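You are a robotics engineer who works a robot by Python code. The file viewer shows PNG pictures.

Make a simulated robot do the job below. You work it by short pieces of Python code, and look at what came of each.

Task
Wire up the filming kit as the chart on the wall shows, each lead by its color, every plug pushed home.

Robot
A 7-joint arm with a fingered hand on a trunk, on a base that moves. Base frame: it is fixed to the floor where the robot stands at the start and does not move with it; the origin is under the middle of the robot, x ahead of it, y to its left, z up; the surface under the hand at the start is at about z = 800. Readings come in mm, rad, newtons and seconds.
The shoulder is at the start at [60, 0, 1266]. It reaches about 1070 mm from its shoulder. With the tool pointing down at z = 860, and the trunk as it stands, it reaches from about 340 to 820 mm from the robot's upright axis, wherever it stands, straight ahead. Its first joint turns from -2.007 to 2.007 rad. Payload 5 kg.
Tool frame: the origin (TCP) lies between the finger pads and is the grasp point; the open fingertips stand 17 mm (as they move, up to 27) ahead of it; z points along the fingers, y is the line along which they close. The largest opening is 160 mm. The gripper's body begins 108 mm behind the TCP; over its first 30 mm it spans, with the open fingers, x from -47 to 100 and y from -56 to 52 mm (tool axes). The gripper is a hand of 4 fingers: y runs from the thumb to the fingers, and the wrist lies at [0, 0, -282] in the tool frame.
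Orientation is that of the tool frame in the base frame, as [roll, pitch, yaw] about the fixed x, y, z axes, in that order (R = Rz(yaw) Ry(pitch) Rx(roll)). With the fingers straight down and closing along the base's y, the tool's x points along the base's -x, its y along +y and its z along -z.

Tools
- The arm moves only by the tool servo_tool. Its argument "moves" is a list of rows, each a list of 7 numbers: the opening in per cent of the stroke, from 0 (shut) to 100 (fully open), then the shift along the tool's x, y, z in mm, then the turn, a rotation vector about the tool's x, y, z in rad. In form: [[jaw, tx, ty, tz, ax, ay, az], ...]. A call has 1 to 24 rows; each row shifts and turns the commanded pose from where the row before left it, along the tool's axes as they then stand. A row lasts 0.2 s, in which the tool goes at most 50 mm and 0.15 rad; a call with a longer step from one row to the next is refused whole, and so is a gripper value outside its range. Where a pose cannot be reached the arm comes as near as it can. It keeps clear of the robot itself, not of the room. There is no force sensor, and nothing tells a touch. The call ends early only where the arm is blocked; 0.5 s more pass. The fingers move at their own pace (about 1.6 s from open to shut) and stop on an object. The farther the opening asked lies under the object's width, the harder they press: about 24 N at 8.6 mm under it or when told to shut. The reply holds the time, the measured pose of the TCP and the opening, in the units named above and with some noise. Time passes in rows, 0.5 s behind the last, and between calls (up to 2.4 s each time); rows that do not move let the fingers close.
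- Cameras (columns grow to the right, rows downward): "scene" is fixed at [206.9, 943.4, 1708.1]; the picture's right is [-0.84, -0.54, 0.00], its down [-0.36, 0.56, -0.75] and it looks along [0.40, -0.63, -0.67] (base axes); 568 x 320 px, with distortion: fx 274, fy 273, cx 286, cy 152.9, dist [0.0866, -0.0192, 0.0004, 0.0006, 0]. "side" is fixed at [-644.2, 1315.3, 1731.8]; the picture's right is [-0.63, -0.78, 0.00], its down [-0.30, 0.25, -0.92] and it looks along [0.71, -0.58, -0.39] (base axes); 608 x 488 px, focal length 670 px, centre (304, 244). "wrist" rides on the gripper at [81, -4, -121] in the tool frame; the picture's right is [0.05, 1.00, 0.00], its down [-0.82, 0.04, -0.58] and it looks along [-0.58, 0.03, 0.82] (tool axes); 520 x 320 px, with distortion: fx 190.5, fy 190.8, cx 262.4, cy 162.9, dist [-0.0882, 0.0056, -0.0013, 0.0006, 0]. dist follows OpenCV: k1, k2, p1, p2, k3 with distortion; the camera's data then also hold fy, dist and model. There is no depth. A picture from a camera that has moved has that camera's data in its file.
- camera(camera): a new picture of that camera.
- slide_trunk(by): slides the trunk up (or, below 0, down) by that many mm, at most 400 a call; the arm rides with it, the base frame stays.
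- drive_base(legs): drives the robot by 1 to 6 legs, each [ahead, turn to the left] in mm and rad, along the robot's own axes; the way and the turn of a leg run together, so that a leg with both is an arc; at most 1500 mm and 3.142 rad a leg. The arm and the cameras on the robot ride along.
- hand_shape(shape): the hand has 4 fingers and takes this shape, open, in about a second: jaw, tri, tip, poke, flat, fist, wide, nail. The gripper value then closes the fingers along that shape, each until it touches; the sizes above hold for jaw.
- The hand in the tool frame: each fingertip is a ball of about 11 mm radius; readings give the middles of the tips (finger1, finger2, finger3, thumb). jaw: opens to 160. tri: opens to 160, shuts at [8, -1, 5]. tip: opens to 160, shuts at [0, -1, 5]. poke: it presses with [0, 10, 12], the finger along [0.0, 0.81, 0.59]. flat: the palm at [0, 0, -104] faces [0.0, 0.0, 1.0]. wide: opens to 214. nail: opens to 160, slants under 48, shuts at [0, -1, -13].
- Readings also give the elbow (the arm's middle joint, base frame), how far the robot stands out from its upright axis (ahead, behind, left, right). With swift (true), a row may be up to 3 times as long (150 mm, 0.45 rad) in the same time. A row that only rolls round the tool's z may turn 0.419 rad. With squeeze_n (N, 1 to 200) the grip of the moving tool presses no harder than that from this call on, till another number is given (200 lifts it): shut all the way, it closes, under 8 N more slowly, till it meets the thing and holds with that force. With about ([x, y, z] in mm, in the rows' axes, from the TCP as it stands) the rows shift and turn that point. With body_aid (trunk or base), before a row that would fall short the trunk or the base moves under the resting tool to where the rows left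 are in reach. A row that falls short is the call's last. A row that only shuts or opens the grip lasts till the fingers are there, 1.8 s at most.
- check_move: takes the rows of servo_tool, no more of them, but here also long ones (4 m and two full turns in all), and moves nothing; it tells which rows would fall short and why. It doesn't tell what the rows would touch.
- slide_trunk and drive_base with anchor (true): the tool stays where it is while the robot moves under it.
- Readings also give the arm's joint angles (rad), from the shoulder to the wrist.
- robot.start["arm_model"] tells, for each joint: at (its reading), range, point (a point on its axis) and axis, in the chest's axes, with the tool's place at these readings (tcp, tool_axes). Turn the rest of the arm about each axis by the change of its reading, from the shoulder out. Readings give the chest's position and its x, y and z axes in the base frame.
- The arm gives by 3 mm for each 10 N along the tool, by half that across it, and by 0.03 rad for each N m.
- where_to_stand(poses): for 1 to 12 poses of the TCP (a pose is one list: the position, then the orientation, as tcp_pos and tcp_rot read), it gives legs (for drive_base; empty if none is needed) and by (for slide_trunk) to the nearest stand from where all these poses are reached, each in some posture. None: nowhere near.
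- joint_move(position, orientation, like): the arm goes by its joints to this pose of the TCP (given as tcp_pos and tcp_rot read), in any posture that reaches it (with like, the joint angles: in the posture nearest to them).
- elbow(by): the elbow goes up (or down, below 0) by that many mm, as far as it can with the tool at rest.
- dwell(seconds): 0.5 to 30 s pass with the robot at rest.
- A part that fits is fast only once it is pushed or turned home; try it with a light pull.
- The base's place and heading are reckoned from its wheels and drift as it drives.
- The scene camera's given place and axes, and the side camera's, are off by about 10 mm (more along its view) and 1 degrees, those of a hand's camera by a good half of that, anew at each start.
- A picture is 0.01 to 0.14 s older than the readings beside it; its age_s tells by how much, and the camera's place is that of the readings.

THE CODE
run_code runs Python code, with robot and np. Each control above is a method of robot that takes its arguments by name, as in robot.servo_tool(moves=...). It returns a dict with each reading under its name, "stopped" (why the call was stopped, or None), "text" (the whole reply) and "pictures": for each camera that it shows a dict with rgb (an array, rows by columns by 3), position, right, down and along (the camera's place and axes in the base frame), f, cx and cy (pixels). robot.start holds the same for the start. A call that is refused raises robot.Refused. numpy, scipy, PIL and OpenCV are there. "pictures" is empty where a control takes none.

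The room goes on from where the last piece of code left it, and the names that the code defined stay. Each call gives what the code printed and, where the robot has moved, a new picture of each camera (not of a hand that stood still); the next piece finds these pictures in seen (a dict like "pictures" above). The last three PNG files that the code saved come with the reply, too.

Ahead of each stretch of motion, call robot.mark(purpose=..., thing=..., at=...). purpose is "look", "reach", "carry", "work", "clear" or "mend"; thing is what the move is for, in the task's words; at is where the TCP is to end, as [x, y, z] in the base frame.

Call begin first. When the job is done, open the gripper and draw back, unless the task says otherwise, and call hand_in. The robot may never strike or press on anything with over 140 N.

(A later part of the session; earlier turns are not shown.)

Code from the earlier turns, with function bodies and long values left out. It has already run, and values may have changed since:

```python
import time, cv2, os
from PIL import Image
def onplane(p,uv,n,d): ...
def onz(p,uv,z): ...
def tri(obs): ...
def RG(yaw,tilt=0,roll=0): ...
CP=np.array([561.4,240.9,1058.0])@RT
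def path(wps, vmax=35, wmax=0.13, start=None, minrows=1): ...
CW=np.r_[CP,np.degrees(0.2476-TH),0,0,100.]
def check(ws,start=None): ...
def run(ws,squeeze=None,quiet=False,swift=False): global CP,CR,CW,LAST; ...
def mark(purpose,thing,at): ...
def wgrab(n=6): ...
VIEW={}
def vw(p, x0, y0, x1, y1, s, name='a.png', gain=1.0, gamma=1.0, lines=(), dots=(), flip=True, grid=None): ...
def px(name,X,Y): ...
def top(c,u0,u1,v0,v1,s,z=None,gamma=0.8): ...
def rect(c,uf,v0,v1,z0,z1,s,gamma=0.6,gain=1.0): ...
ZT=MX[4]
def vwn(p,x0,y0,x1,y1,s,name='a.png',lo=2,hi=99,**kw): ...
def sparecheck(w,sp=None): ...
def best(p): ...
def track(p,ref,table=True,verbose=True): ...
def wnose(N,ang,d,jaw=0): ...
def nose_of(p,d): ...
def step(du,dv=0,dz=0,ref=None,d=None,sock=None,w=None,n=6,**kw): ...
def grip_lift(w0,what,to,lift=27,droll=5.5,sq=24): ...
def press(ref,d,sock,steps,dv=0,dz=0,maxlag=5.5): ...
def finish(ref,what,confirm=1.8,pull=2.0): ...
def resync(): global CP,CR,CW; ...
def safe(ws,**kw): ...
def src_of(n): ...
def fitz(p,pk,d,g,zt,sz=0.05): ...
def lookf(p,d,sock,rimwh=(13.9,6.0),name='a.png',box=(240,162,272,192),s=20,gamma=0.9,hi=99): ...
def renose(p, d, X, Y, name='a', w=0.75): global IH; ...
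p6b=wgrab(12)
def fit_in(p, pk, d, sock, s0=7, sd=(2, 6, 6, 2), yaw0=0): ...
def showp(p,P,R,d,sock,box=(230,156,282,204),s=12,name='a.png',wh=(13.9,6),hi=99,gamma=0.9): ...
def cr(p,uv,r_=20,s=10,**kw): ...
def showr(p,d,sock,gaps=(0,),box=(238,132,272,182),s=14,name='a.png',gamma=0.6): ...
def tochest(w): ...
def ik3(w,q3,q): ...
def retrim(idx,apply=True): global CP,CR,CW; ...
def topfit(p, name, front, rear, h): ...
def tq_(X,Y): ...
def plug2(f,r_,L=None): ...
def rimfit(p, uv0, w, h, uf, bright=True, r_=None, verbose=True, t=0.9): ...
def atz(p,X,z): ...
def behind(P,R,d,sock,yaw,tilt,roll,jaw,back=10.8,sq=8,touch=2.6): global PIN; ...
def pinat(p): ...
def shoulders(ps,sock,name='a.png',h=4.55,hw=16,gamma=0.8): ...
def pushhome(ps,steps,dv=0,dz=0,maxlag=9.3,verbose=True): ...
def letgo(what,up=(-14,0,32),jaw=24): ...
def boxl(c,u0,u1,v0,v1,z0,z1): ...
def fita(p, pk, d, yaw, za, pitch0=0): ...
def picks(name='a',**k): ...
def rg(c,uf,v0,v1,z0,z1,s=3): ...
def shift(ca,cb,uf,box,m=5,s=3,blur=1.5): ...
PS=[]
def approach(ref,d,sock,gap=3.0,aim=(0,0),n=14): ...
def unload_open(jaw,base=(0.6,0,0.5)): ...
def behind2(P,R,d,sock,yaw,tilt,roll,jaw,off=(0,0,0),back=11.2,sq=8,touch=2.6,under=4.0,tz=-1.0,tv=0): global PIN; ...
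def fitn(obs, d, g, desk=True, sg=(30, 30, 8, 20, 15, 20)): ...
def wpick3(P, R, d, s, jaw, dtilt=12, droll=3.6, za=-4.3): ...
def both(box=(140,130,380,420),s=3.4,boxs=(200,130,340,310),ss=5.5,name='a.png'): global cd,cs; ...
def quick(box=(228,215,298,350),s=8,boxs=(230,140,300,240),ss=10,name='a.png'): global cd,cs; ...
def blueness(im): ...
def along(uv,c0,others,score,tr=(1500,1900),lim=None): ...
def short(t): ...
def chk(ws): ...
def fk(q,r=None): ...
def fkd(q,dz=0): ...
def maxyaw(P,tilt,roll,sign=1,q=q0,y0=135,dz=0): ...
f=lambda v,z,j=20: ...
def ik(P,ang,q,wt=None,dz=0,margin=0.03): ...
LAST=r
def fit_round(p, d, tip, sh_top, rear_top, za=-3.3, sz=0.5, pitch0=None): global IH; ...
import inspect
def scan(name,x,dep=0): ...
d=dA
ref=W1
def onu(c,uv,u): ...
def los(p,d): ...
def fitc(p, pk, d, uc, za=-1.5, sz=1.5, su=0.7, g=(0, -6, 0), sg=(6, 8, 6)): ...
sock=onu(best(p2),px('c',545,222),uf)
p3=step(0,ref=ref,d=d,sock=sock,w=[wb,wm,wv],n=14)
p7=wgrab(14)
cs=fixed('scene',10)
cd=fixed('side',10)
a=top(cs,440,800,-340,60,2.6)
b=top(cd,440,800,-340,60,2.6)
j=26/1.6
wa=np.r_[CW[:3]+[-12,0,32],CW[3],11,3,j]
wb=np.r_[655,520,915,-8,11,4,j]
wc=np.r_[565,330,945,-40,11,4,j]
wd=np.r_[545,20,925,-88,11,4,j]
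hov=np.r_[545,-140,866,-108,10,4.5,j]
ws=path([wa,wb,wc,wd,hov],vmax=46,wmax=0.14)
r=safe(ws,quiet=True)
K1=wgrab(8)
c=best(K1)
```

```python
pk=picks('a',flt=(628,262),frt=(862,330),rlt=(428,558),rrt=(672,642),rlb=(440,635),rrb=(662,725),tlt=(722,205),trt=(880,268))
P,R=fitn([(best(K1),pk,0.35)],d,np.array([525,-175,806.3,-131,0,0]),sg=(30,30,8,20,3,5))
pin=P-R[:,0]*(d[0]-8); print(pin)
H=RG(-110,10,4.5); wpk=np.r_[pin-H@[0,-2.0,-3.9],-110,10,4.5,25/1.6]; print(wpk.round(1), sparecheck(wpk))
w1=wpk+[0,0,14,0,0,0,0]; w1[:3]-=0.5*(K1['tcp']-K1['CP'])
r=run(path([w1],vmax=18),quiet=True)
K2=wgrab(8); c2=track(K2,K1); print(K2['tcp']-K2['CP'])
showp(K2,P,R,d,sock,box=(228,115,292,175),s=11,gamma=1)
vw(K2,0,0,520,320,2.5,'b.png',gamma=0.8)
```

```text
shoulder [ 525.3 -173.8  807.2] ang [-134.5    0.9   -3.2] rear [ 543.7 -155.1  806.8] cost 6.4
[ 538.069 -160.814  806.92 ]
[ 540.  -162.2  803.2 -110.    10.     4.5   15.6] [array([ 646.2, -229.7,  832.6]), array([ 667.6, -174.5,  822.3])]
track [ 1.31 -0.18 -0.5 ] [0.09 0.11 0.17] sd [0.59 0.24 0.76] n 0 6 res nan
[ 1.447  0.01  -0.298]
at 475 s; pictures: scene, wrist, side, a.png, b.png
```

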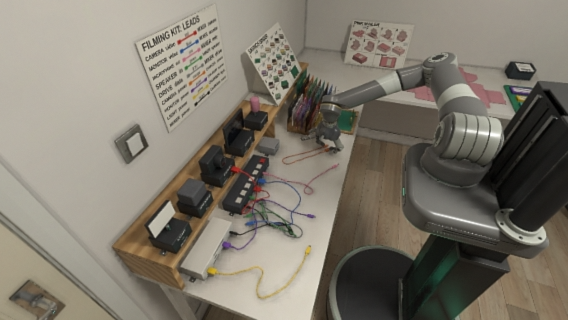

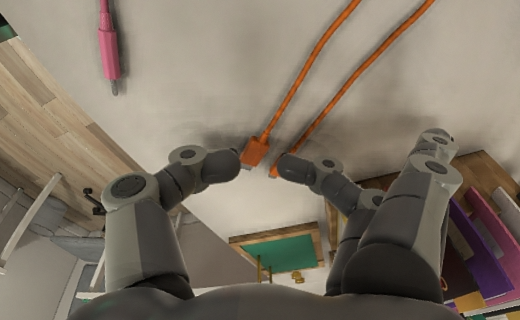

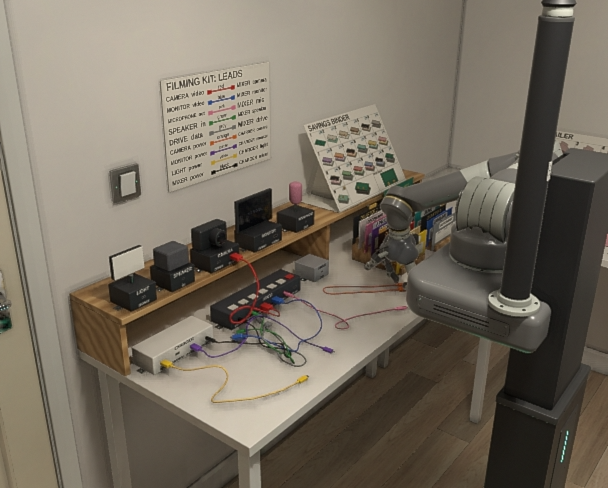

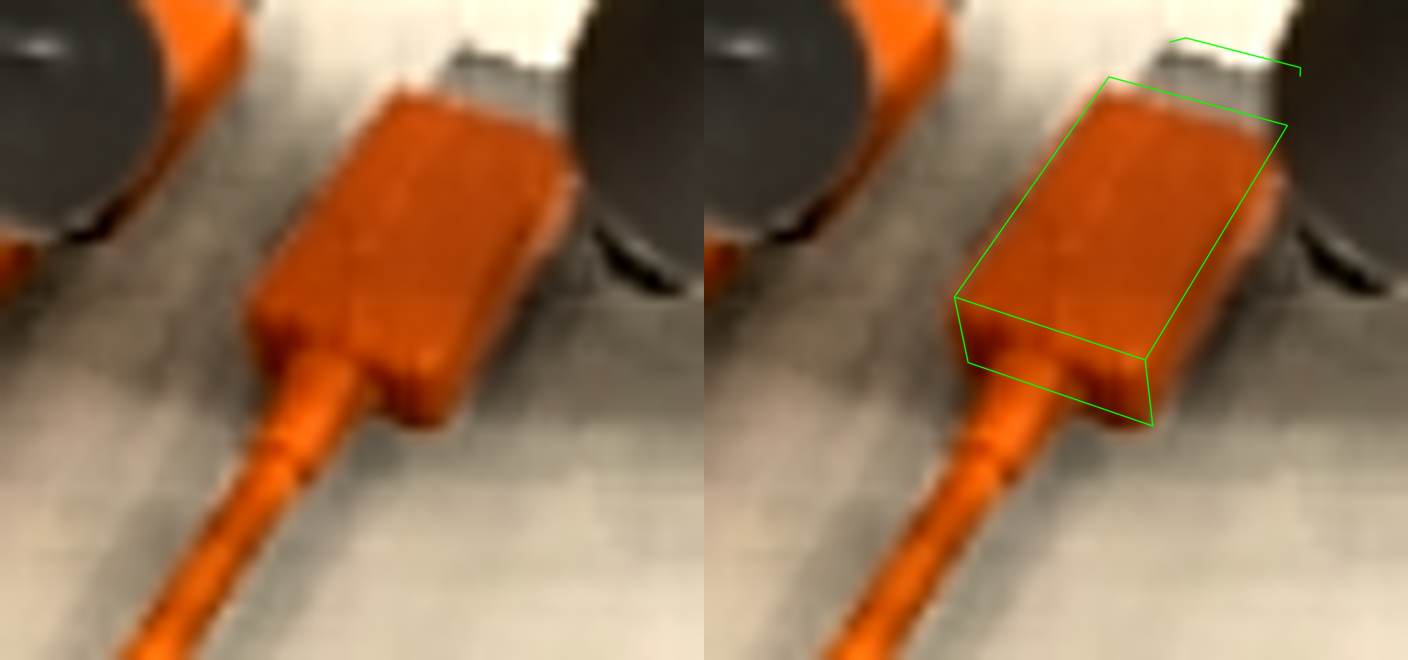

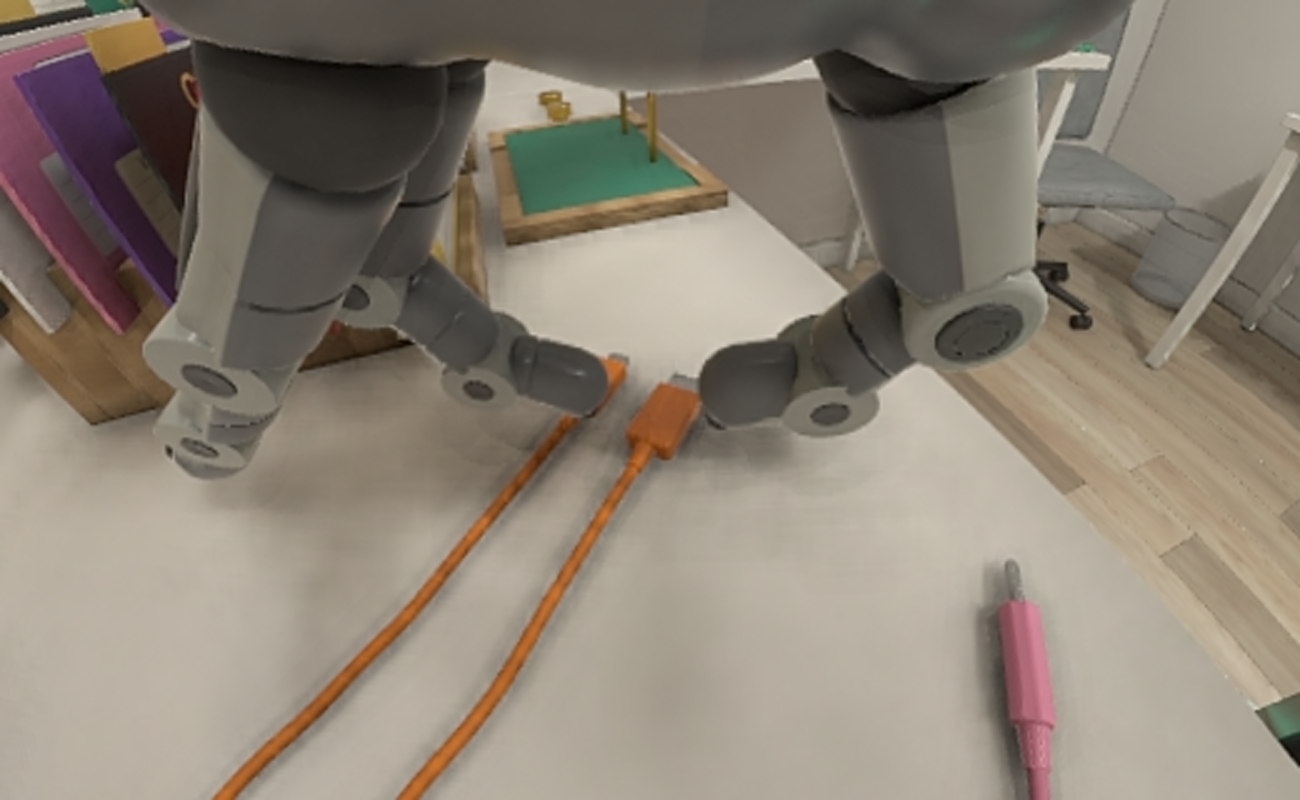

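```python
pin=P-R[:,0]*(d[0]-8.5)
wpk=np.r_[pin-H@[0,-2.0,-3.9],-111,10,4.5,25/1.6]; wpk[:2]-=(K2['TP']-K2['CP'])[:2]; wpk[2]=802.4; print(wpk.round(1))
r=run([wpk+[0,0,7,0,0,0,0],wpk+[0,0,2,0,0,0,0],wpk],quiet=True)
K3=wgrab(4); print(K3['tcp']-K3['CP'],K3['tips'])
w1=wpk.copy(); w1[6]=0
r=run([w1],squeeze=5)
K4=wgrab(4)
Image.fromarray(np.hstack([vwn(q_,226,120,292,190,11,None,gamma=0.9) for q_ in (K3,K4)])).save('a.png')
```

```text
[ 538.3 -162.4  802.4 -111.    10.     4.5   15.6]
[ 1.188 -0.682 -0.4  ] [[ 30.  125.2 -14.7]
 [  0.   24.2 -12.1]
 [-30.1 124.8 -14.6]
 [ -0.1 -26.1 -14.3]]
t 477.0 cmd [ 538.3 -162.4  802.4 -111.    10.     4.5    0. ] err [ 1.1 -0.7 -0.3] [0.15 0.07 0.18] w 12.4 q [ 1.57  1.54  1.11  1.85 -2.27  1.39  0.37] tips [0.0, 14.0, -12.7] [0.0, -20.5, -13.7]
at 477 s; pictures: scene, wrist, side, a.png
```

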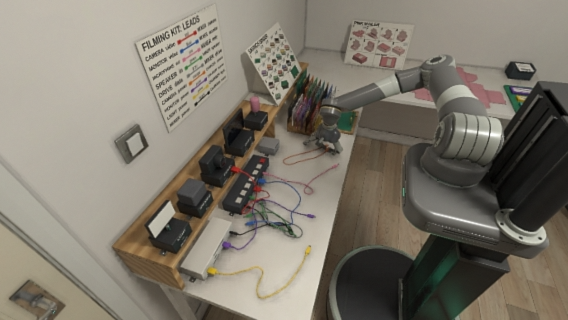

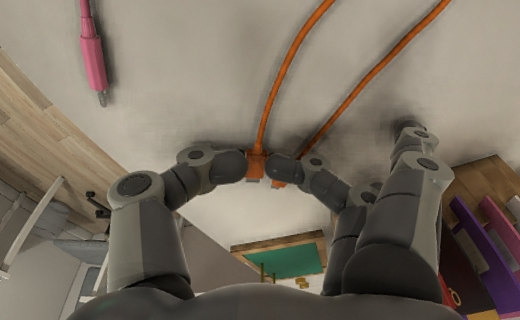

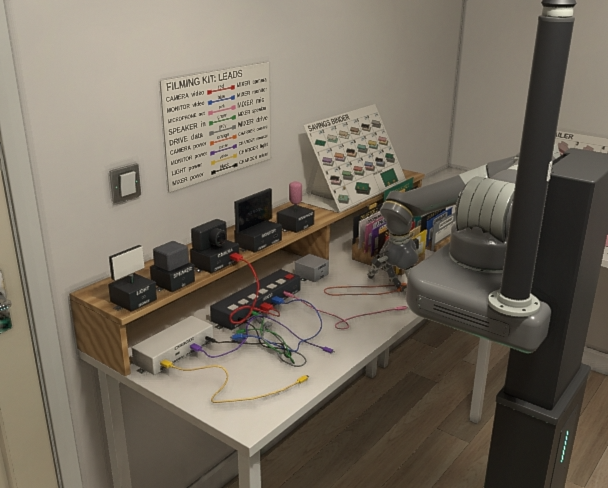

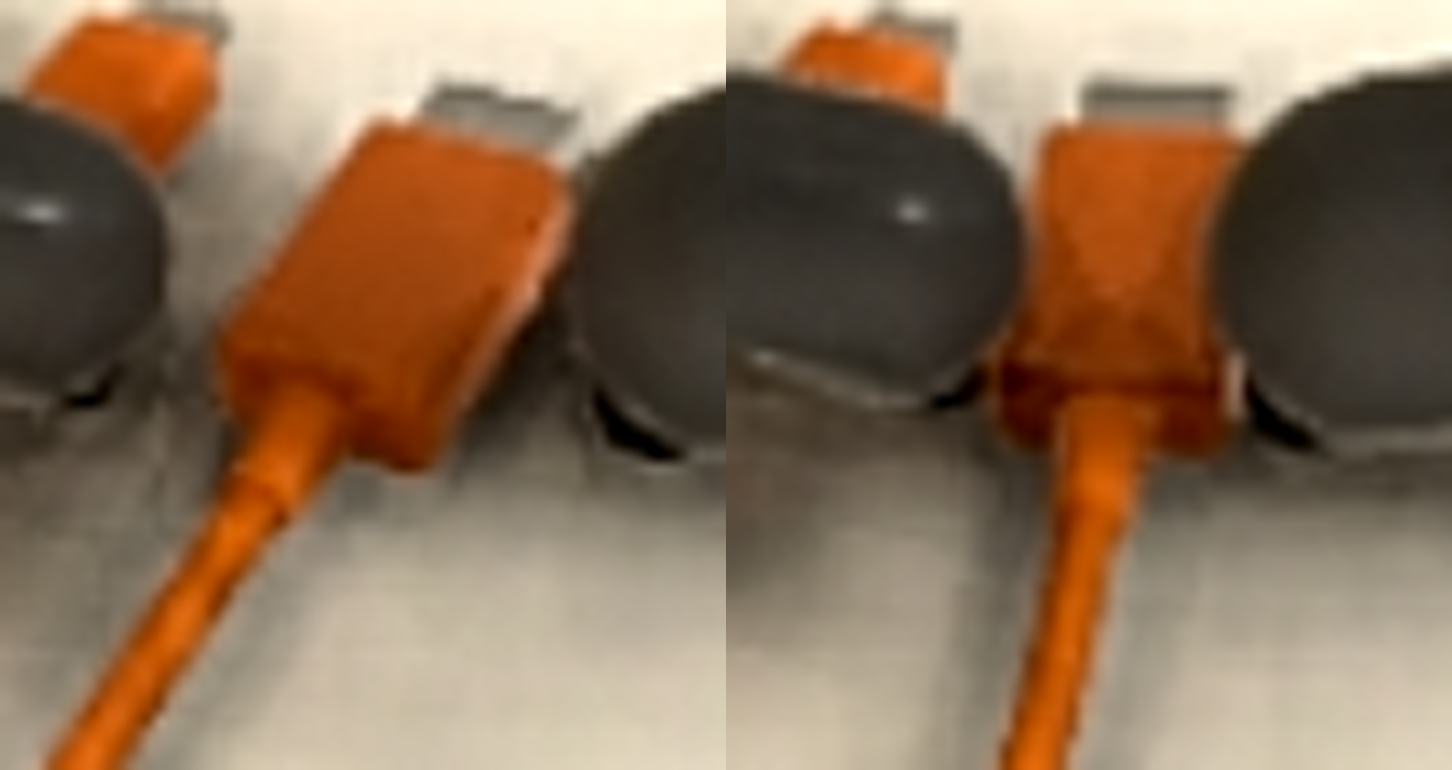

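```python
mark('carry','orange lead, big plug',[745,514,825])
w1=CW.copy()
ws=[w1+[0,v_*1.0,27*f,0,0,4.5*g,0] for f,g,v_ in [(0.18,0.18,0),(0.48,0.45,1),(1,0.9,4)]]
W=[[548,-135,900,-104,13,8,0],[572,-100,1110,-80,19,6,0],[592,-62,1360,-48,22,5,0],[572,200,1380,10,22,5,0],[556,418,1345,66,20,5,0]]
ws2=path(W,vmax=38,wmax=0.14,start=ws[-1]); print(len(ws2), short(chk(ws+ws2[:20])))
t=check(ws+ws2); print(t[:100])
if t.startswith('every'):
    r=run(ws+ws2,squeeze=7,quiet=True); print(r['stopped'],r['joint angles'],r['gripper_width']); K6=wgrab(4)
    quick(box=(150,100,400,420),s=3,boxs=(180,100,400,320),ss=4)
    vwn(K6,232,128,286,190,12,'b.png',gamma=0.9)
```

```text
31 ok
every row is in reach
fingertips at the last pose, as now bent (base frame): [[333.0, 525.0, 1348.0]
None [0.953, 0.934, 2.047, 1.843, -1.253, 1.703, -2.079] 8.5
at 485 s; pictures: scene, wrist, side, a.png, b.png
```

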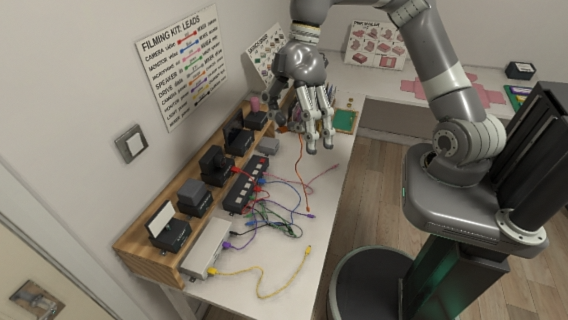

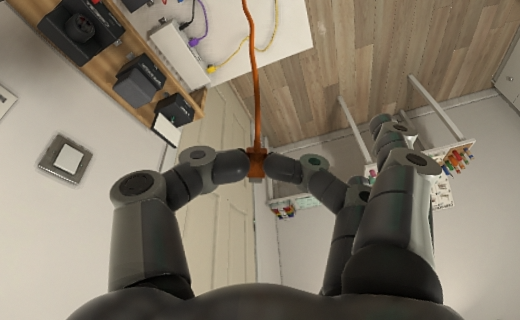

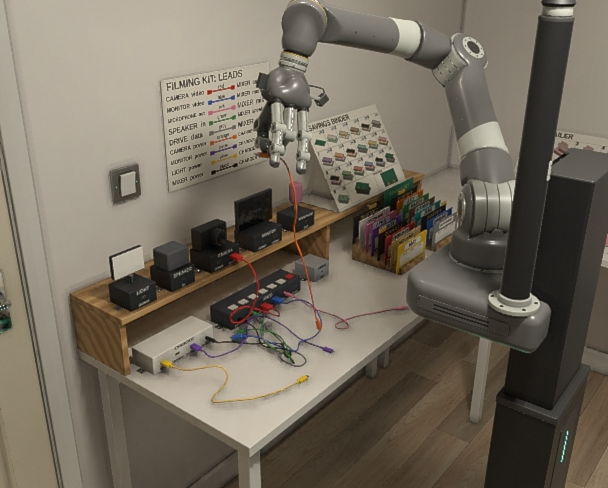

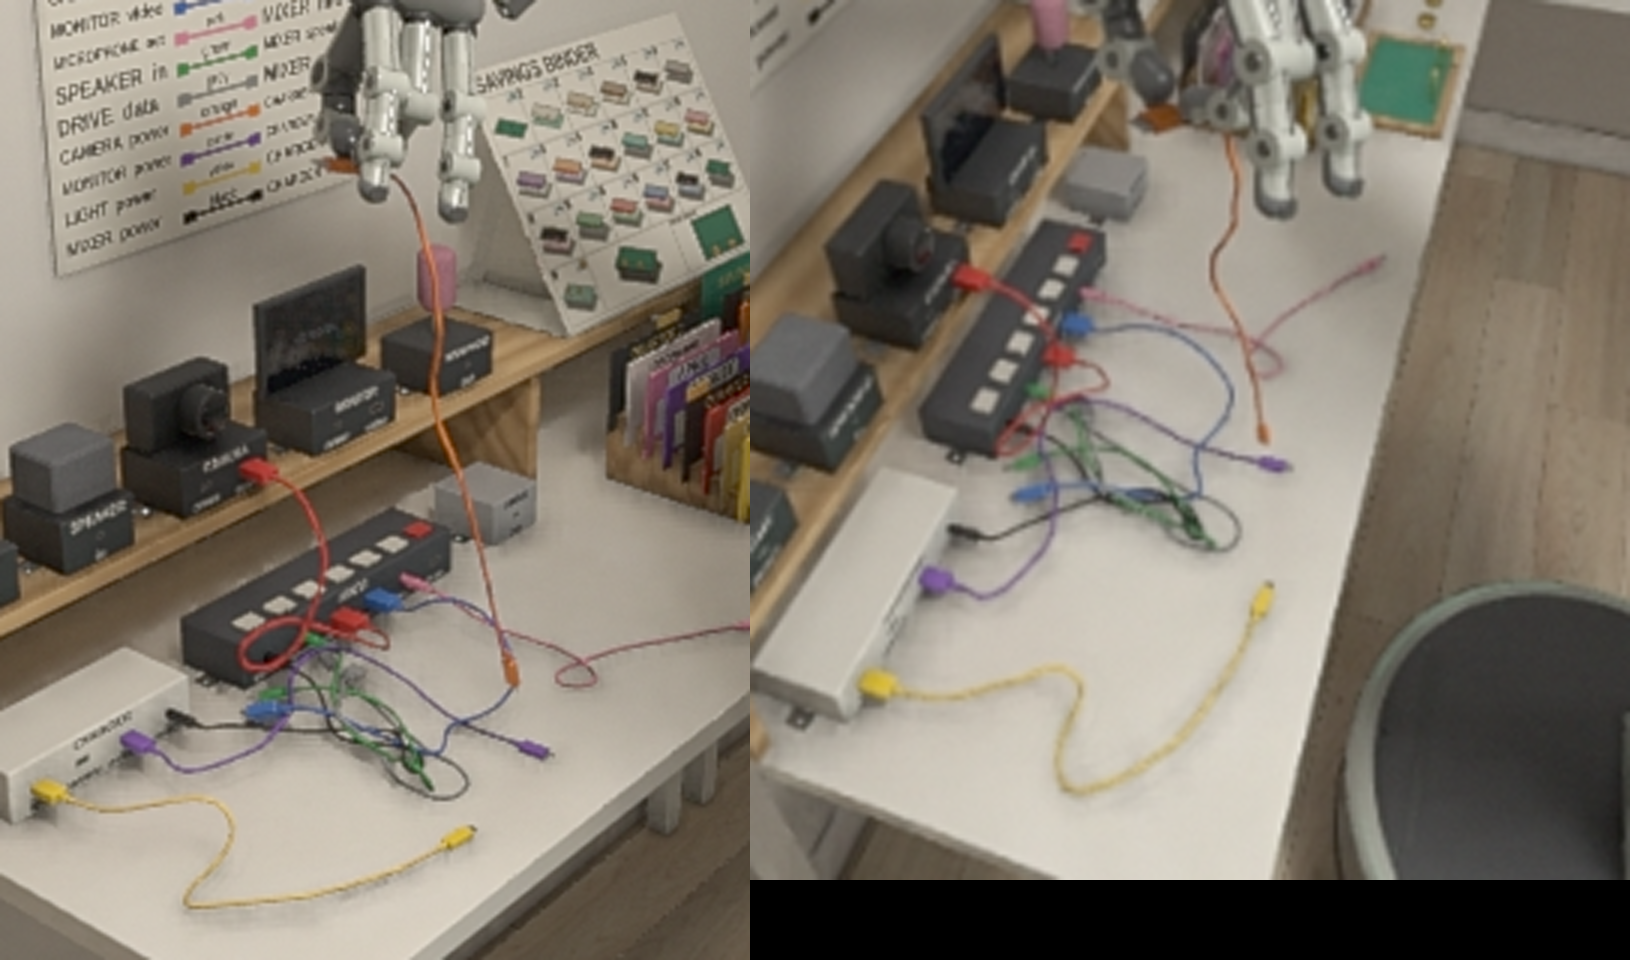

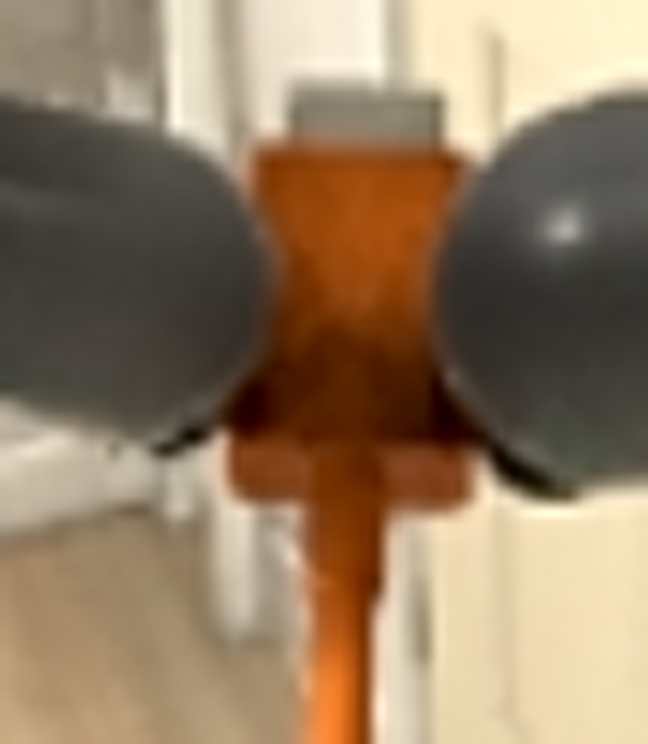

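```python
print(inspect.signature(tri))
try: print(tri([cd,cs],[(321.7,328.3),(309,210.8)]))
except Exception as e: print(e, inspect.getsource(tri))
pk=picks('b',rlt=(222,438),rrt=(476,441),rlb=(230,502),rrb=(472,506),tlt=(289,93),trt=(443,95),flt=(249,149),frt=(470,152))
y=fita(K6,pk,d,66,-2.4,pitch0=10)
print(onz(cd,(303.5,378.5),ZT+3),onz(cs,(308,250),ZT+3))
```

```text
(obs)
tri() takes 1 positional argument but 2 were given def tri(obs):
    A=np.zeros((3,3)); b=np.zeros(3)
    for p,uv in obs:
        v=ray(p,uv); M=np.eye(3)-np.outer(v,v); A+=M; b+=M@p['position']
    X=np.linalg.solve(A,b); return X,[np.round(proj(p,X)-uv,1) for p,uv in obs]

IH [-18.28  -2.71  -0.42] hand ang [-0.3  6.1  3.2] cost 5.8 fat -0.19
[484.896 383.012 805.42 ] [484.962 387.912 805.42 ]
at 485 s; pictures: none, as the robot has not moved
```

```python
print(tri([(cd,np.array((321.7,328.3))),(cs,np.array((309,210.8)))]))
sock=np.array([772.9,514.6,827.0])
wv=wnose(sock+[-22,0,6],[0,0,0],d); print(wv.round(1))
```

```text
(array([512.085, 280.397, 883.301]), [array([-0.9,  0.5]), array([ 0.5, -0.5])])
[723.8 517.5 830.8  -0.3   6.1   3.2   0. ]
at 485 s; pictures: none, as the robot has not moved
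```

```python
quick(box=(250,140,370,380),s=4,boxs=(260,110,340,250),ss=6.8)
```

```text
at 488 s; pictures: a.png
```

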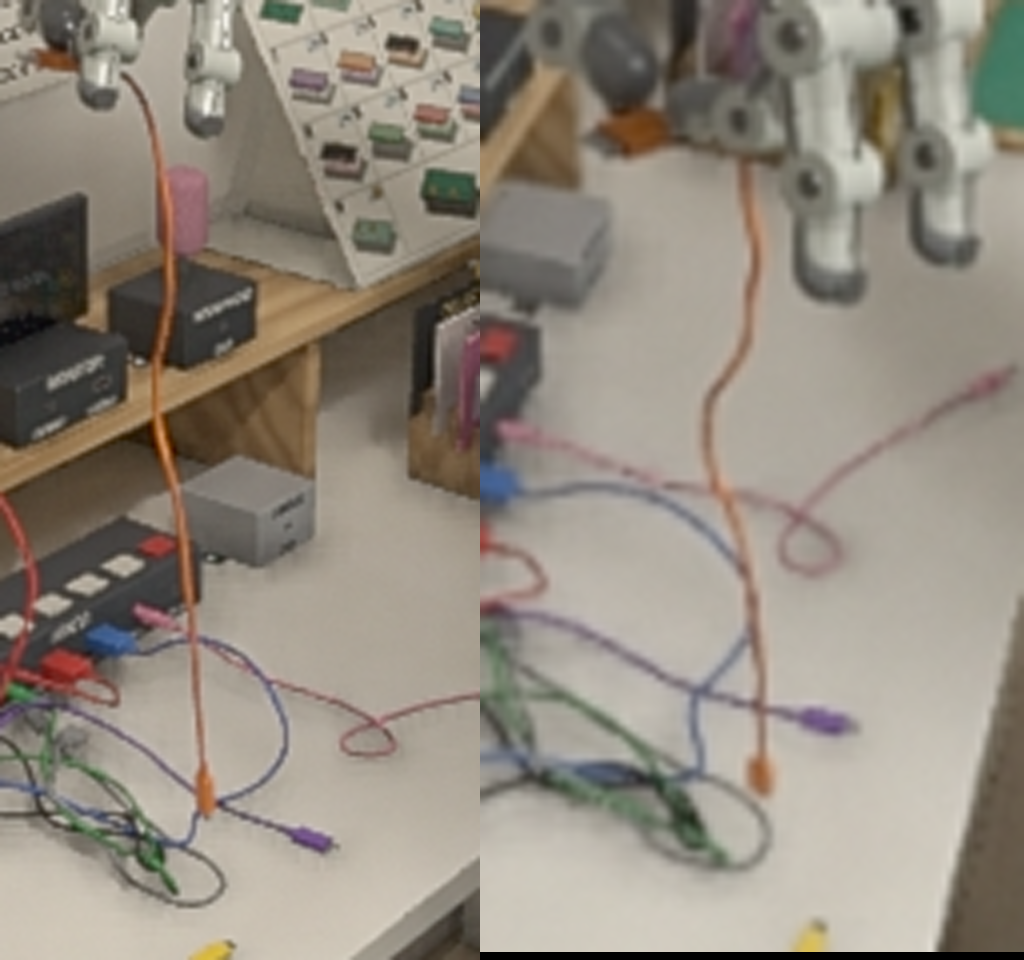

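```python
print(tri([(cd,np.array((301.7,343.7))),(cs,np.array((301.8,226.9)))]))
quick(box=(250,140,370,380),s=4,boxs=(260,110,340,250),ss=6.8)
```

```text
(array([521.359, 345.57 , 868.352]), [array([-0.3,  0.1]), array([ 0.2, -0.1])])
at 490 s; pictures: a.png
```

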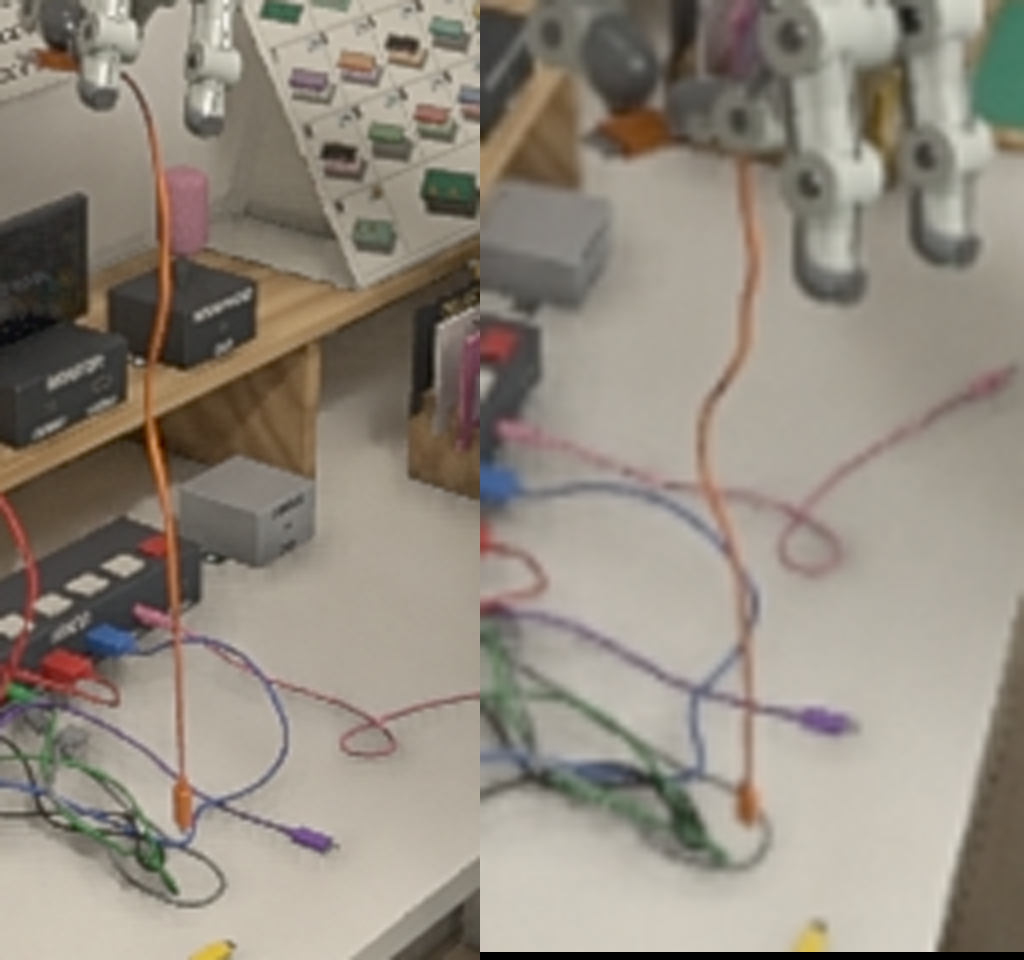

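```python
for n_ in ['W78','p6b','p21','W87']:
    q_=globals()[n_]; print(n_,q_['CW'].round(1),[ (q_['TP']+q_['TR']@t).round(1) for t in q_['tips'][[2,0]]], q_['tips'][[2,0]].ravel())
wi=wnose(sock+[9,0,0],[0,0,0],d); print(wi.round(1),sparecheck(wi), LAST['fingertips'])
vw(p6b,0,0,520,320,2.5,'b.png',gamma=0.8)
```

```text
W78 [737.3 463.1 822.6  10.7  11.7   5.    0. ] [array([750.2, 559.1, 832.5]), array([692.7, 550.1, 820.4])] [-30.   92.2   4.8  29.4  93.    4.8]
p6b [751.2 469.5 821.5  10.7  11.7   5.    0. ] [array([763.8, 563.4, 831.1]), array([706.1, 553.6, 819.3])] [-29.6  94.3   5.   30.1  93.9   4.7]
p21 [751.7 471.9 822.7   6.   10.    3.    0. ] [array([763.2, 575. , 832.4]), array([704.3, 568.8, 822.4])] [-30.2 104.4  -0.1  29.9 103.3  -0.3]
W87 [728.3 198.5 822.3   7.4  14.8  12.    0. ] [array([746.4, 295.7, 845.7]), array([688.5, 289.4, 830.8])] [-30.5  96.4   4.5  29.6  94.6   4. ]
[754.8 517.5 824.8  -0.3   6.1   3.2   0. ] [array([785.9, 612.7, 828.9]), array([725.4, 613.3, 822. ])] [[30.6, 95.3, 4.9], [-0.2, 13.8, -12.6], [-30.3, 95.4, 4.5], [0.3, -18.8, -13.3]]
at 490 s; pictures: b.png
```

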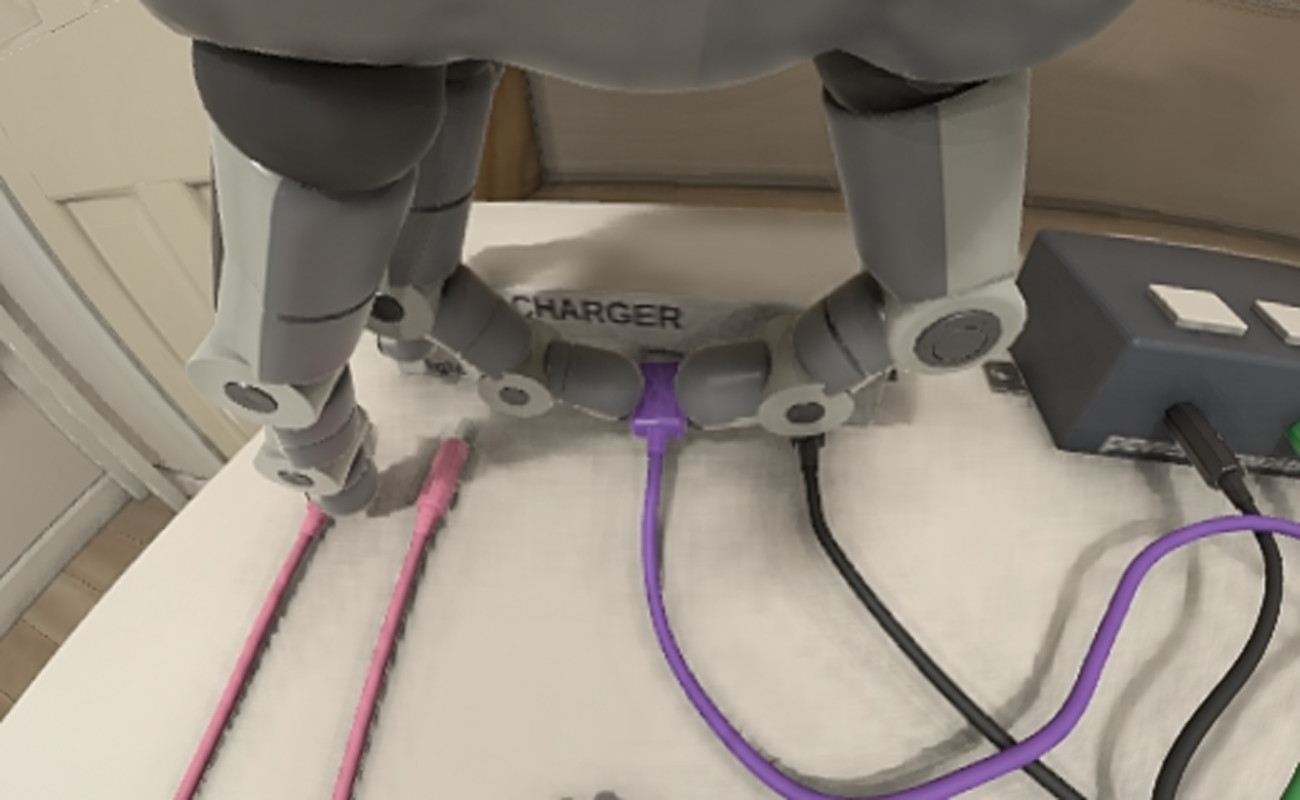

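```python
wv[4]=7.5
W=[[577,460,1278,68,20,5,0],[552,505,1200,62,19,5,0],[535,540,1110,42,16,5,0],[575,543,1005,20,13,4,0],[660,524,895,4,10,4,0],wv]
ws=path(W,vmax=32,wmax=0.14); print(len(ws)); 
r=safe(ws,quiet=True); print(r['stopped'],r['joint angles'],r['elbow'])
W1=wgrab(10); W1y=ref; ref=W1; PS.clear(); PS.append(W1); best(W1); print(W1['tcp']-W1['CP'])
lookf(W1,d,sock,box=(228,136,290,201),s=11)
vw(W1,0,0,520,320,2,'b.png',gamma=0.8)
```

```text
21
None [0.145, 1.419, 1.014, 1.464, -1.761, 1.115, -0.565] [479.0, 308.1, 1299.6]
[-0.367  0.796 -1.186]
at 495 s; pictures: scene, wrist, side, a.png, b.png
```

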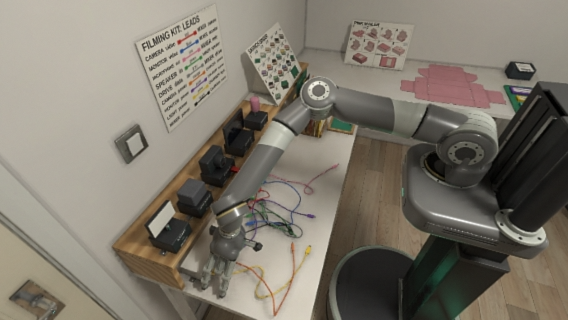

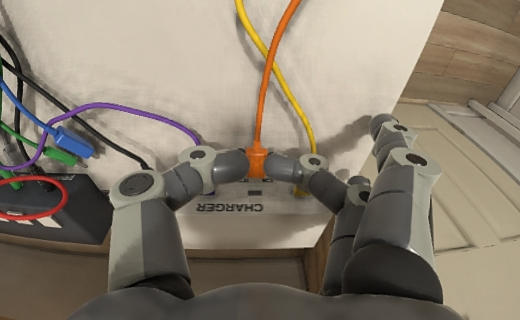

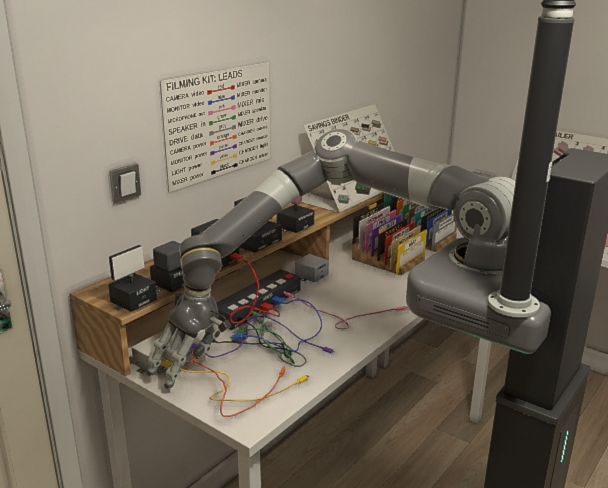

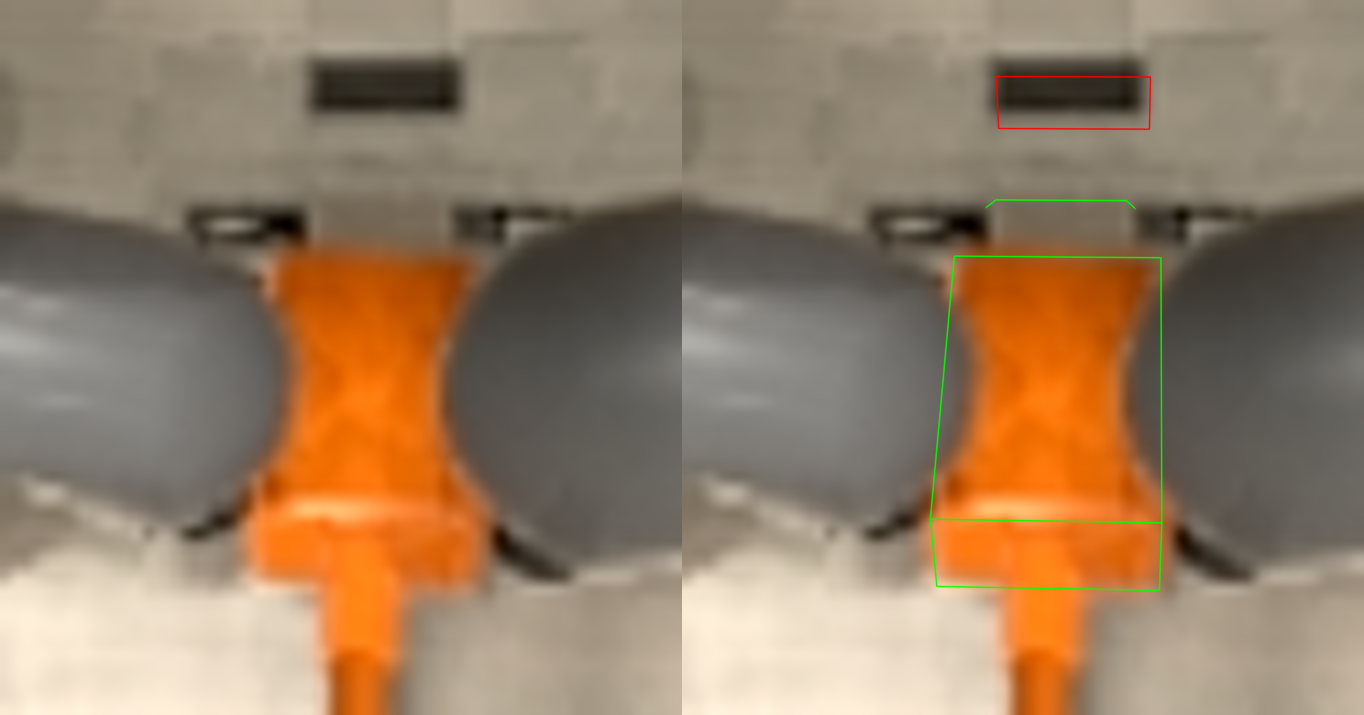

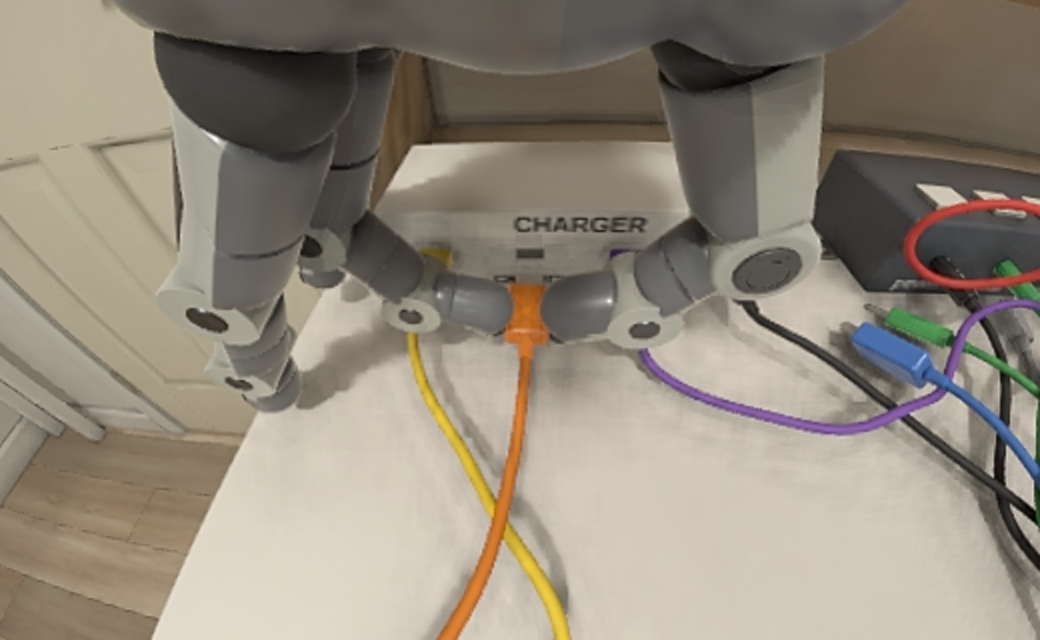

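```python
for rf in (W1y,p7,p3):
    q_=dict(W1); track(q_,rf)
    vwn(W1,228,136,290,201,11,'a.png'); print(onu(best(q_),px('a',386,86),772.8))
a=rect(best(W1),773,445,590,815,855,10,gamma=0.8)
for z in (829,832.85):
    y_=int((855-z)*10)
    for x0 in range(0,a.shape[1],50): cv2.line(a,(x0,y_),(x0+8,y_),(0,255,0),1)
Image.fromarray(a).save('a.png')
```

```text
track [-1.55  0.65 -0.29] [-0.1  -0.07  0.03] sd [0.34 0.18 0.27] n 4 11 res 0.06
[772.8   515.324 828.224]
track [-1.27  0.84 -0.41] [-0.07 -0.07 -0.02] sd [0.38 0.24 0.32] n 3 5 res 0.08
[772.8   515.455 828.332]
track [-1.02 -0.   -0.46] [-0.02 -0.05  0.  ] sd [0.6  0.69 0.58] n 2 2 res 0.07
[772.8  514.63 828.45]
at 495 s; pictures: a.png
```

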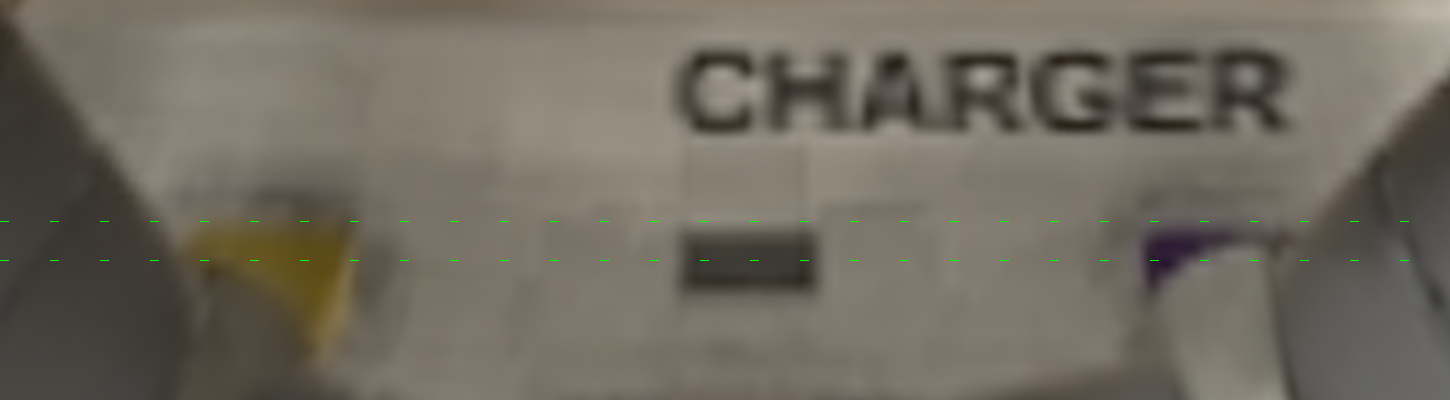

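```python
track(W1,W1y); sock=np.array([772.8,515.35,828.25])
vwn(W1,228,136,290,201,11,'a.png')
pk=picks('a',rlt=(248,514),rrt=(484,516),rlb=(254,584),rrb=(480,588),tlt=(306,210),trt=(453,210),flt=(270,254),frt=(477,256))
y=fita(W1,pk,d,0,-2.2,pitch0=1)
wv=wnose(sock+[-4.2,0,0.6]-(W1['TP']-W1['CP'])*[0.6,1,0.5],[0,0,0],d); print(wv.round(2))
mark('carry','orange plug to CHARGER camera',wv)
p1=step(0,ref=ref,d=d,sock=sock,w=[CW+(wv-CW)*f for f in (0.3,0.7,0.92,1,1)],n=14,squeeze=16)
lookf(p1,d,sock,box=(234,134,282,190),s=14)
```

```text
track [-1.55  0.65 -0.29] [-0.1  -0.07  0.03] sd [0.34 0.18 0.27] n 4 11 res 0.06
IH [-18.65  -2.73   0.1 ] hand ang [-0.5  7.   3.2] cost 1.8 fat 0.17
[742.04 517.7  826.97  -0.49   7.01   3.2    0.  ]
lag [-1.    0.38  0.21] rot [-0.21 -0.16  0.24] nose-sock [-4.26 -0.15  1.04] w 7.6 [-0.2, 13.8, -12.6] [0.0, -18.4, -13.4]
at 496 s; pictures: scene, wrist, side, a.png
```

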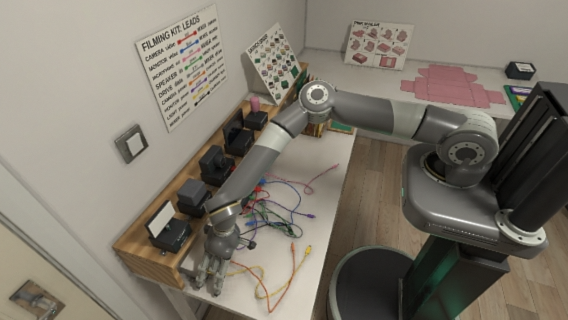

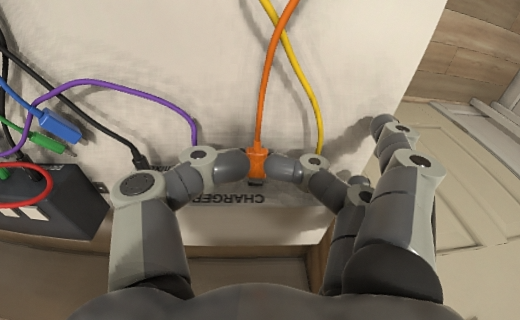

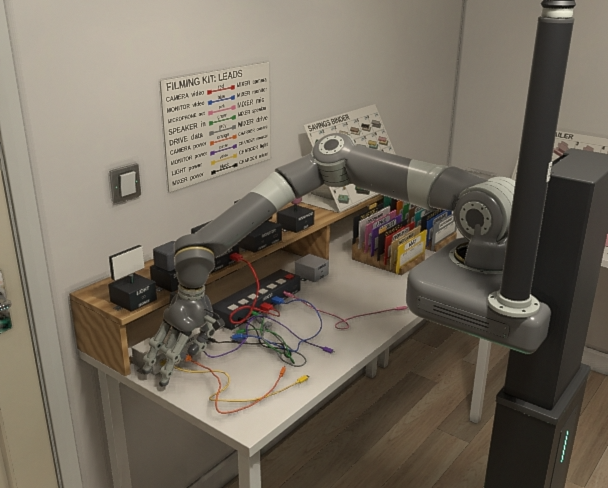

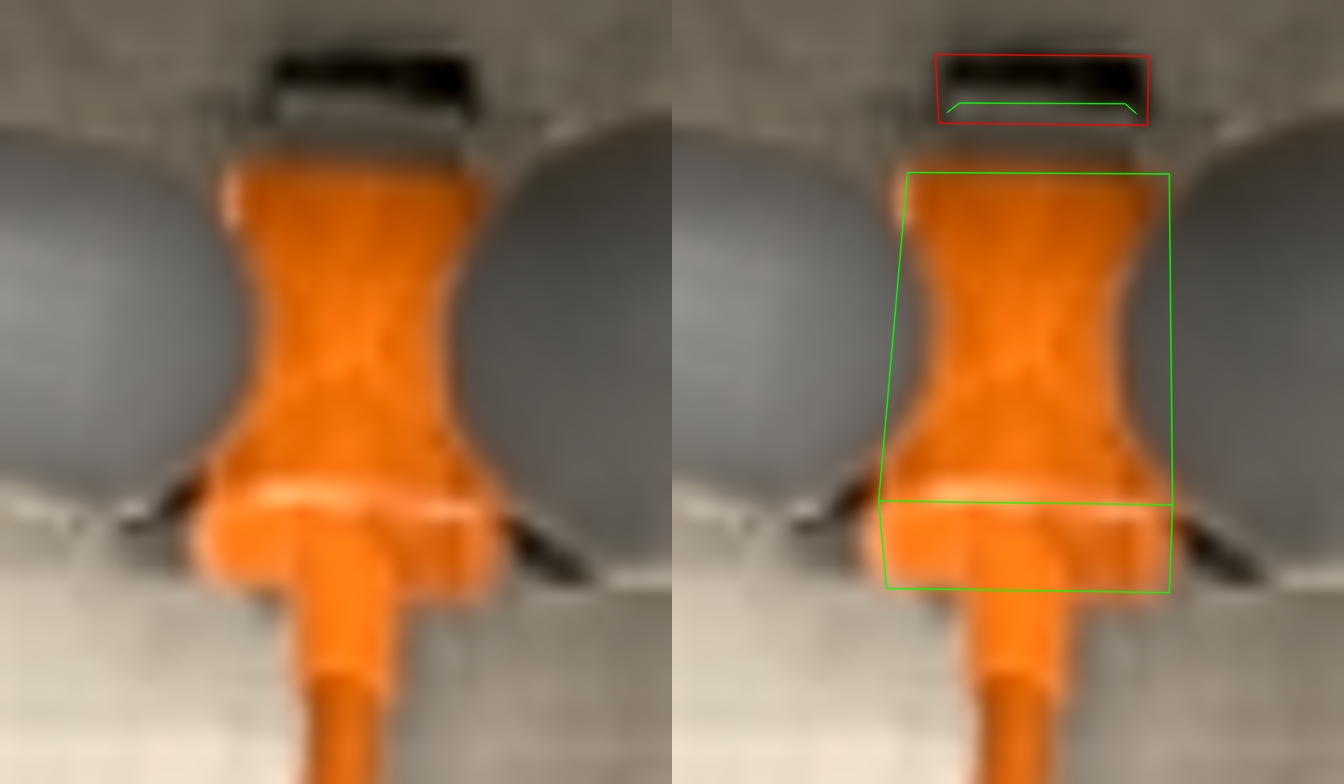

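```python
renose(p1,d,371,94)
e=nose_of(p1,d)-sock; print(e)
mark('work','orange plug into CHARGER camera',CP+[13,0,0])
w0=CW.copy()
p2=step(0,ref=ref,d=d,sock=sock,w=[w0+[1.5,-e[1],-e[2]*0.8,0,0,0,0],w0+[3.2,-e[1],-e[2]+0.15,0,0,0,0],w0+[5.6,-e[1],-e[2]+0.15,0,0,0,0]],n=12,squeeze=24)
lookf(p2,d,sock,box=(234,134,282,190),s=14)
```

```text
renose [-0.8   0.07] [-0.2  -0.01 -0.18]
[-4.066 -0.228  1.635]
lag [-0.96  0.45  0.38] rot [-0.2  -0.18  0.11] nose-sock [1.56 0.01 0.32] w 6.3 [-0.2, 13.8, -12.6] [0.0, -18.4, -13.4]
at 497 s; pictures: scene, wrist, side, a.png
```

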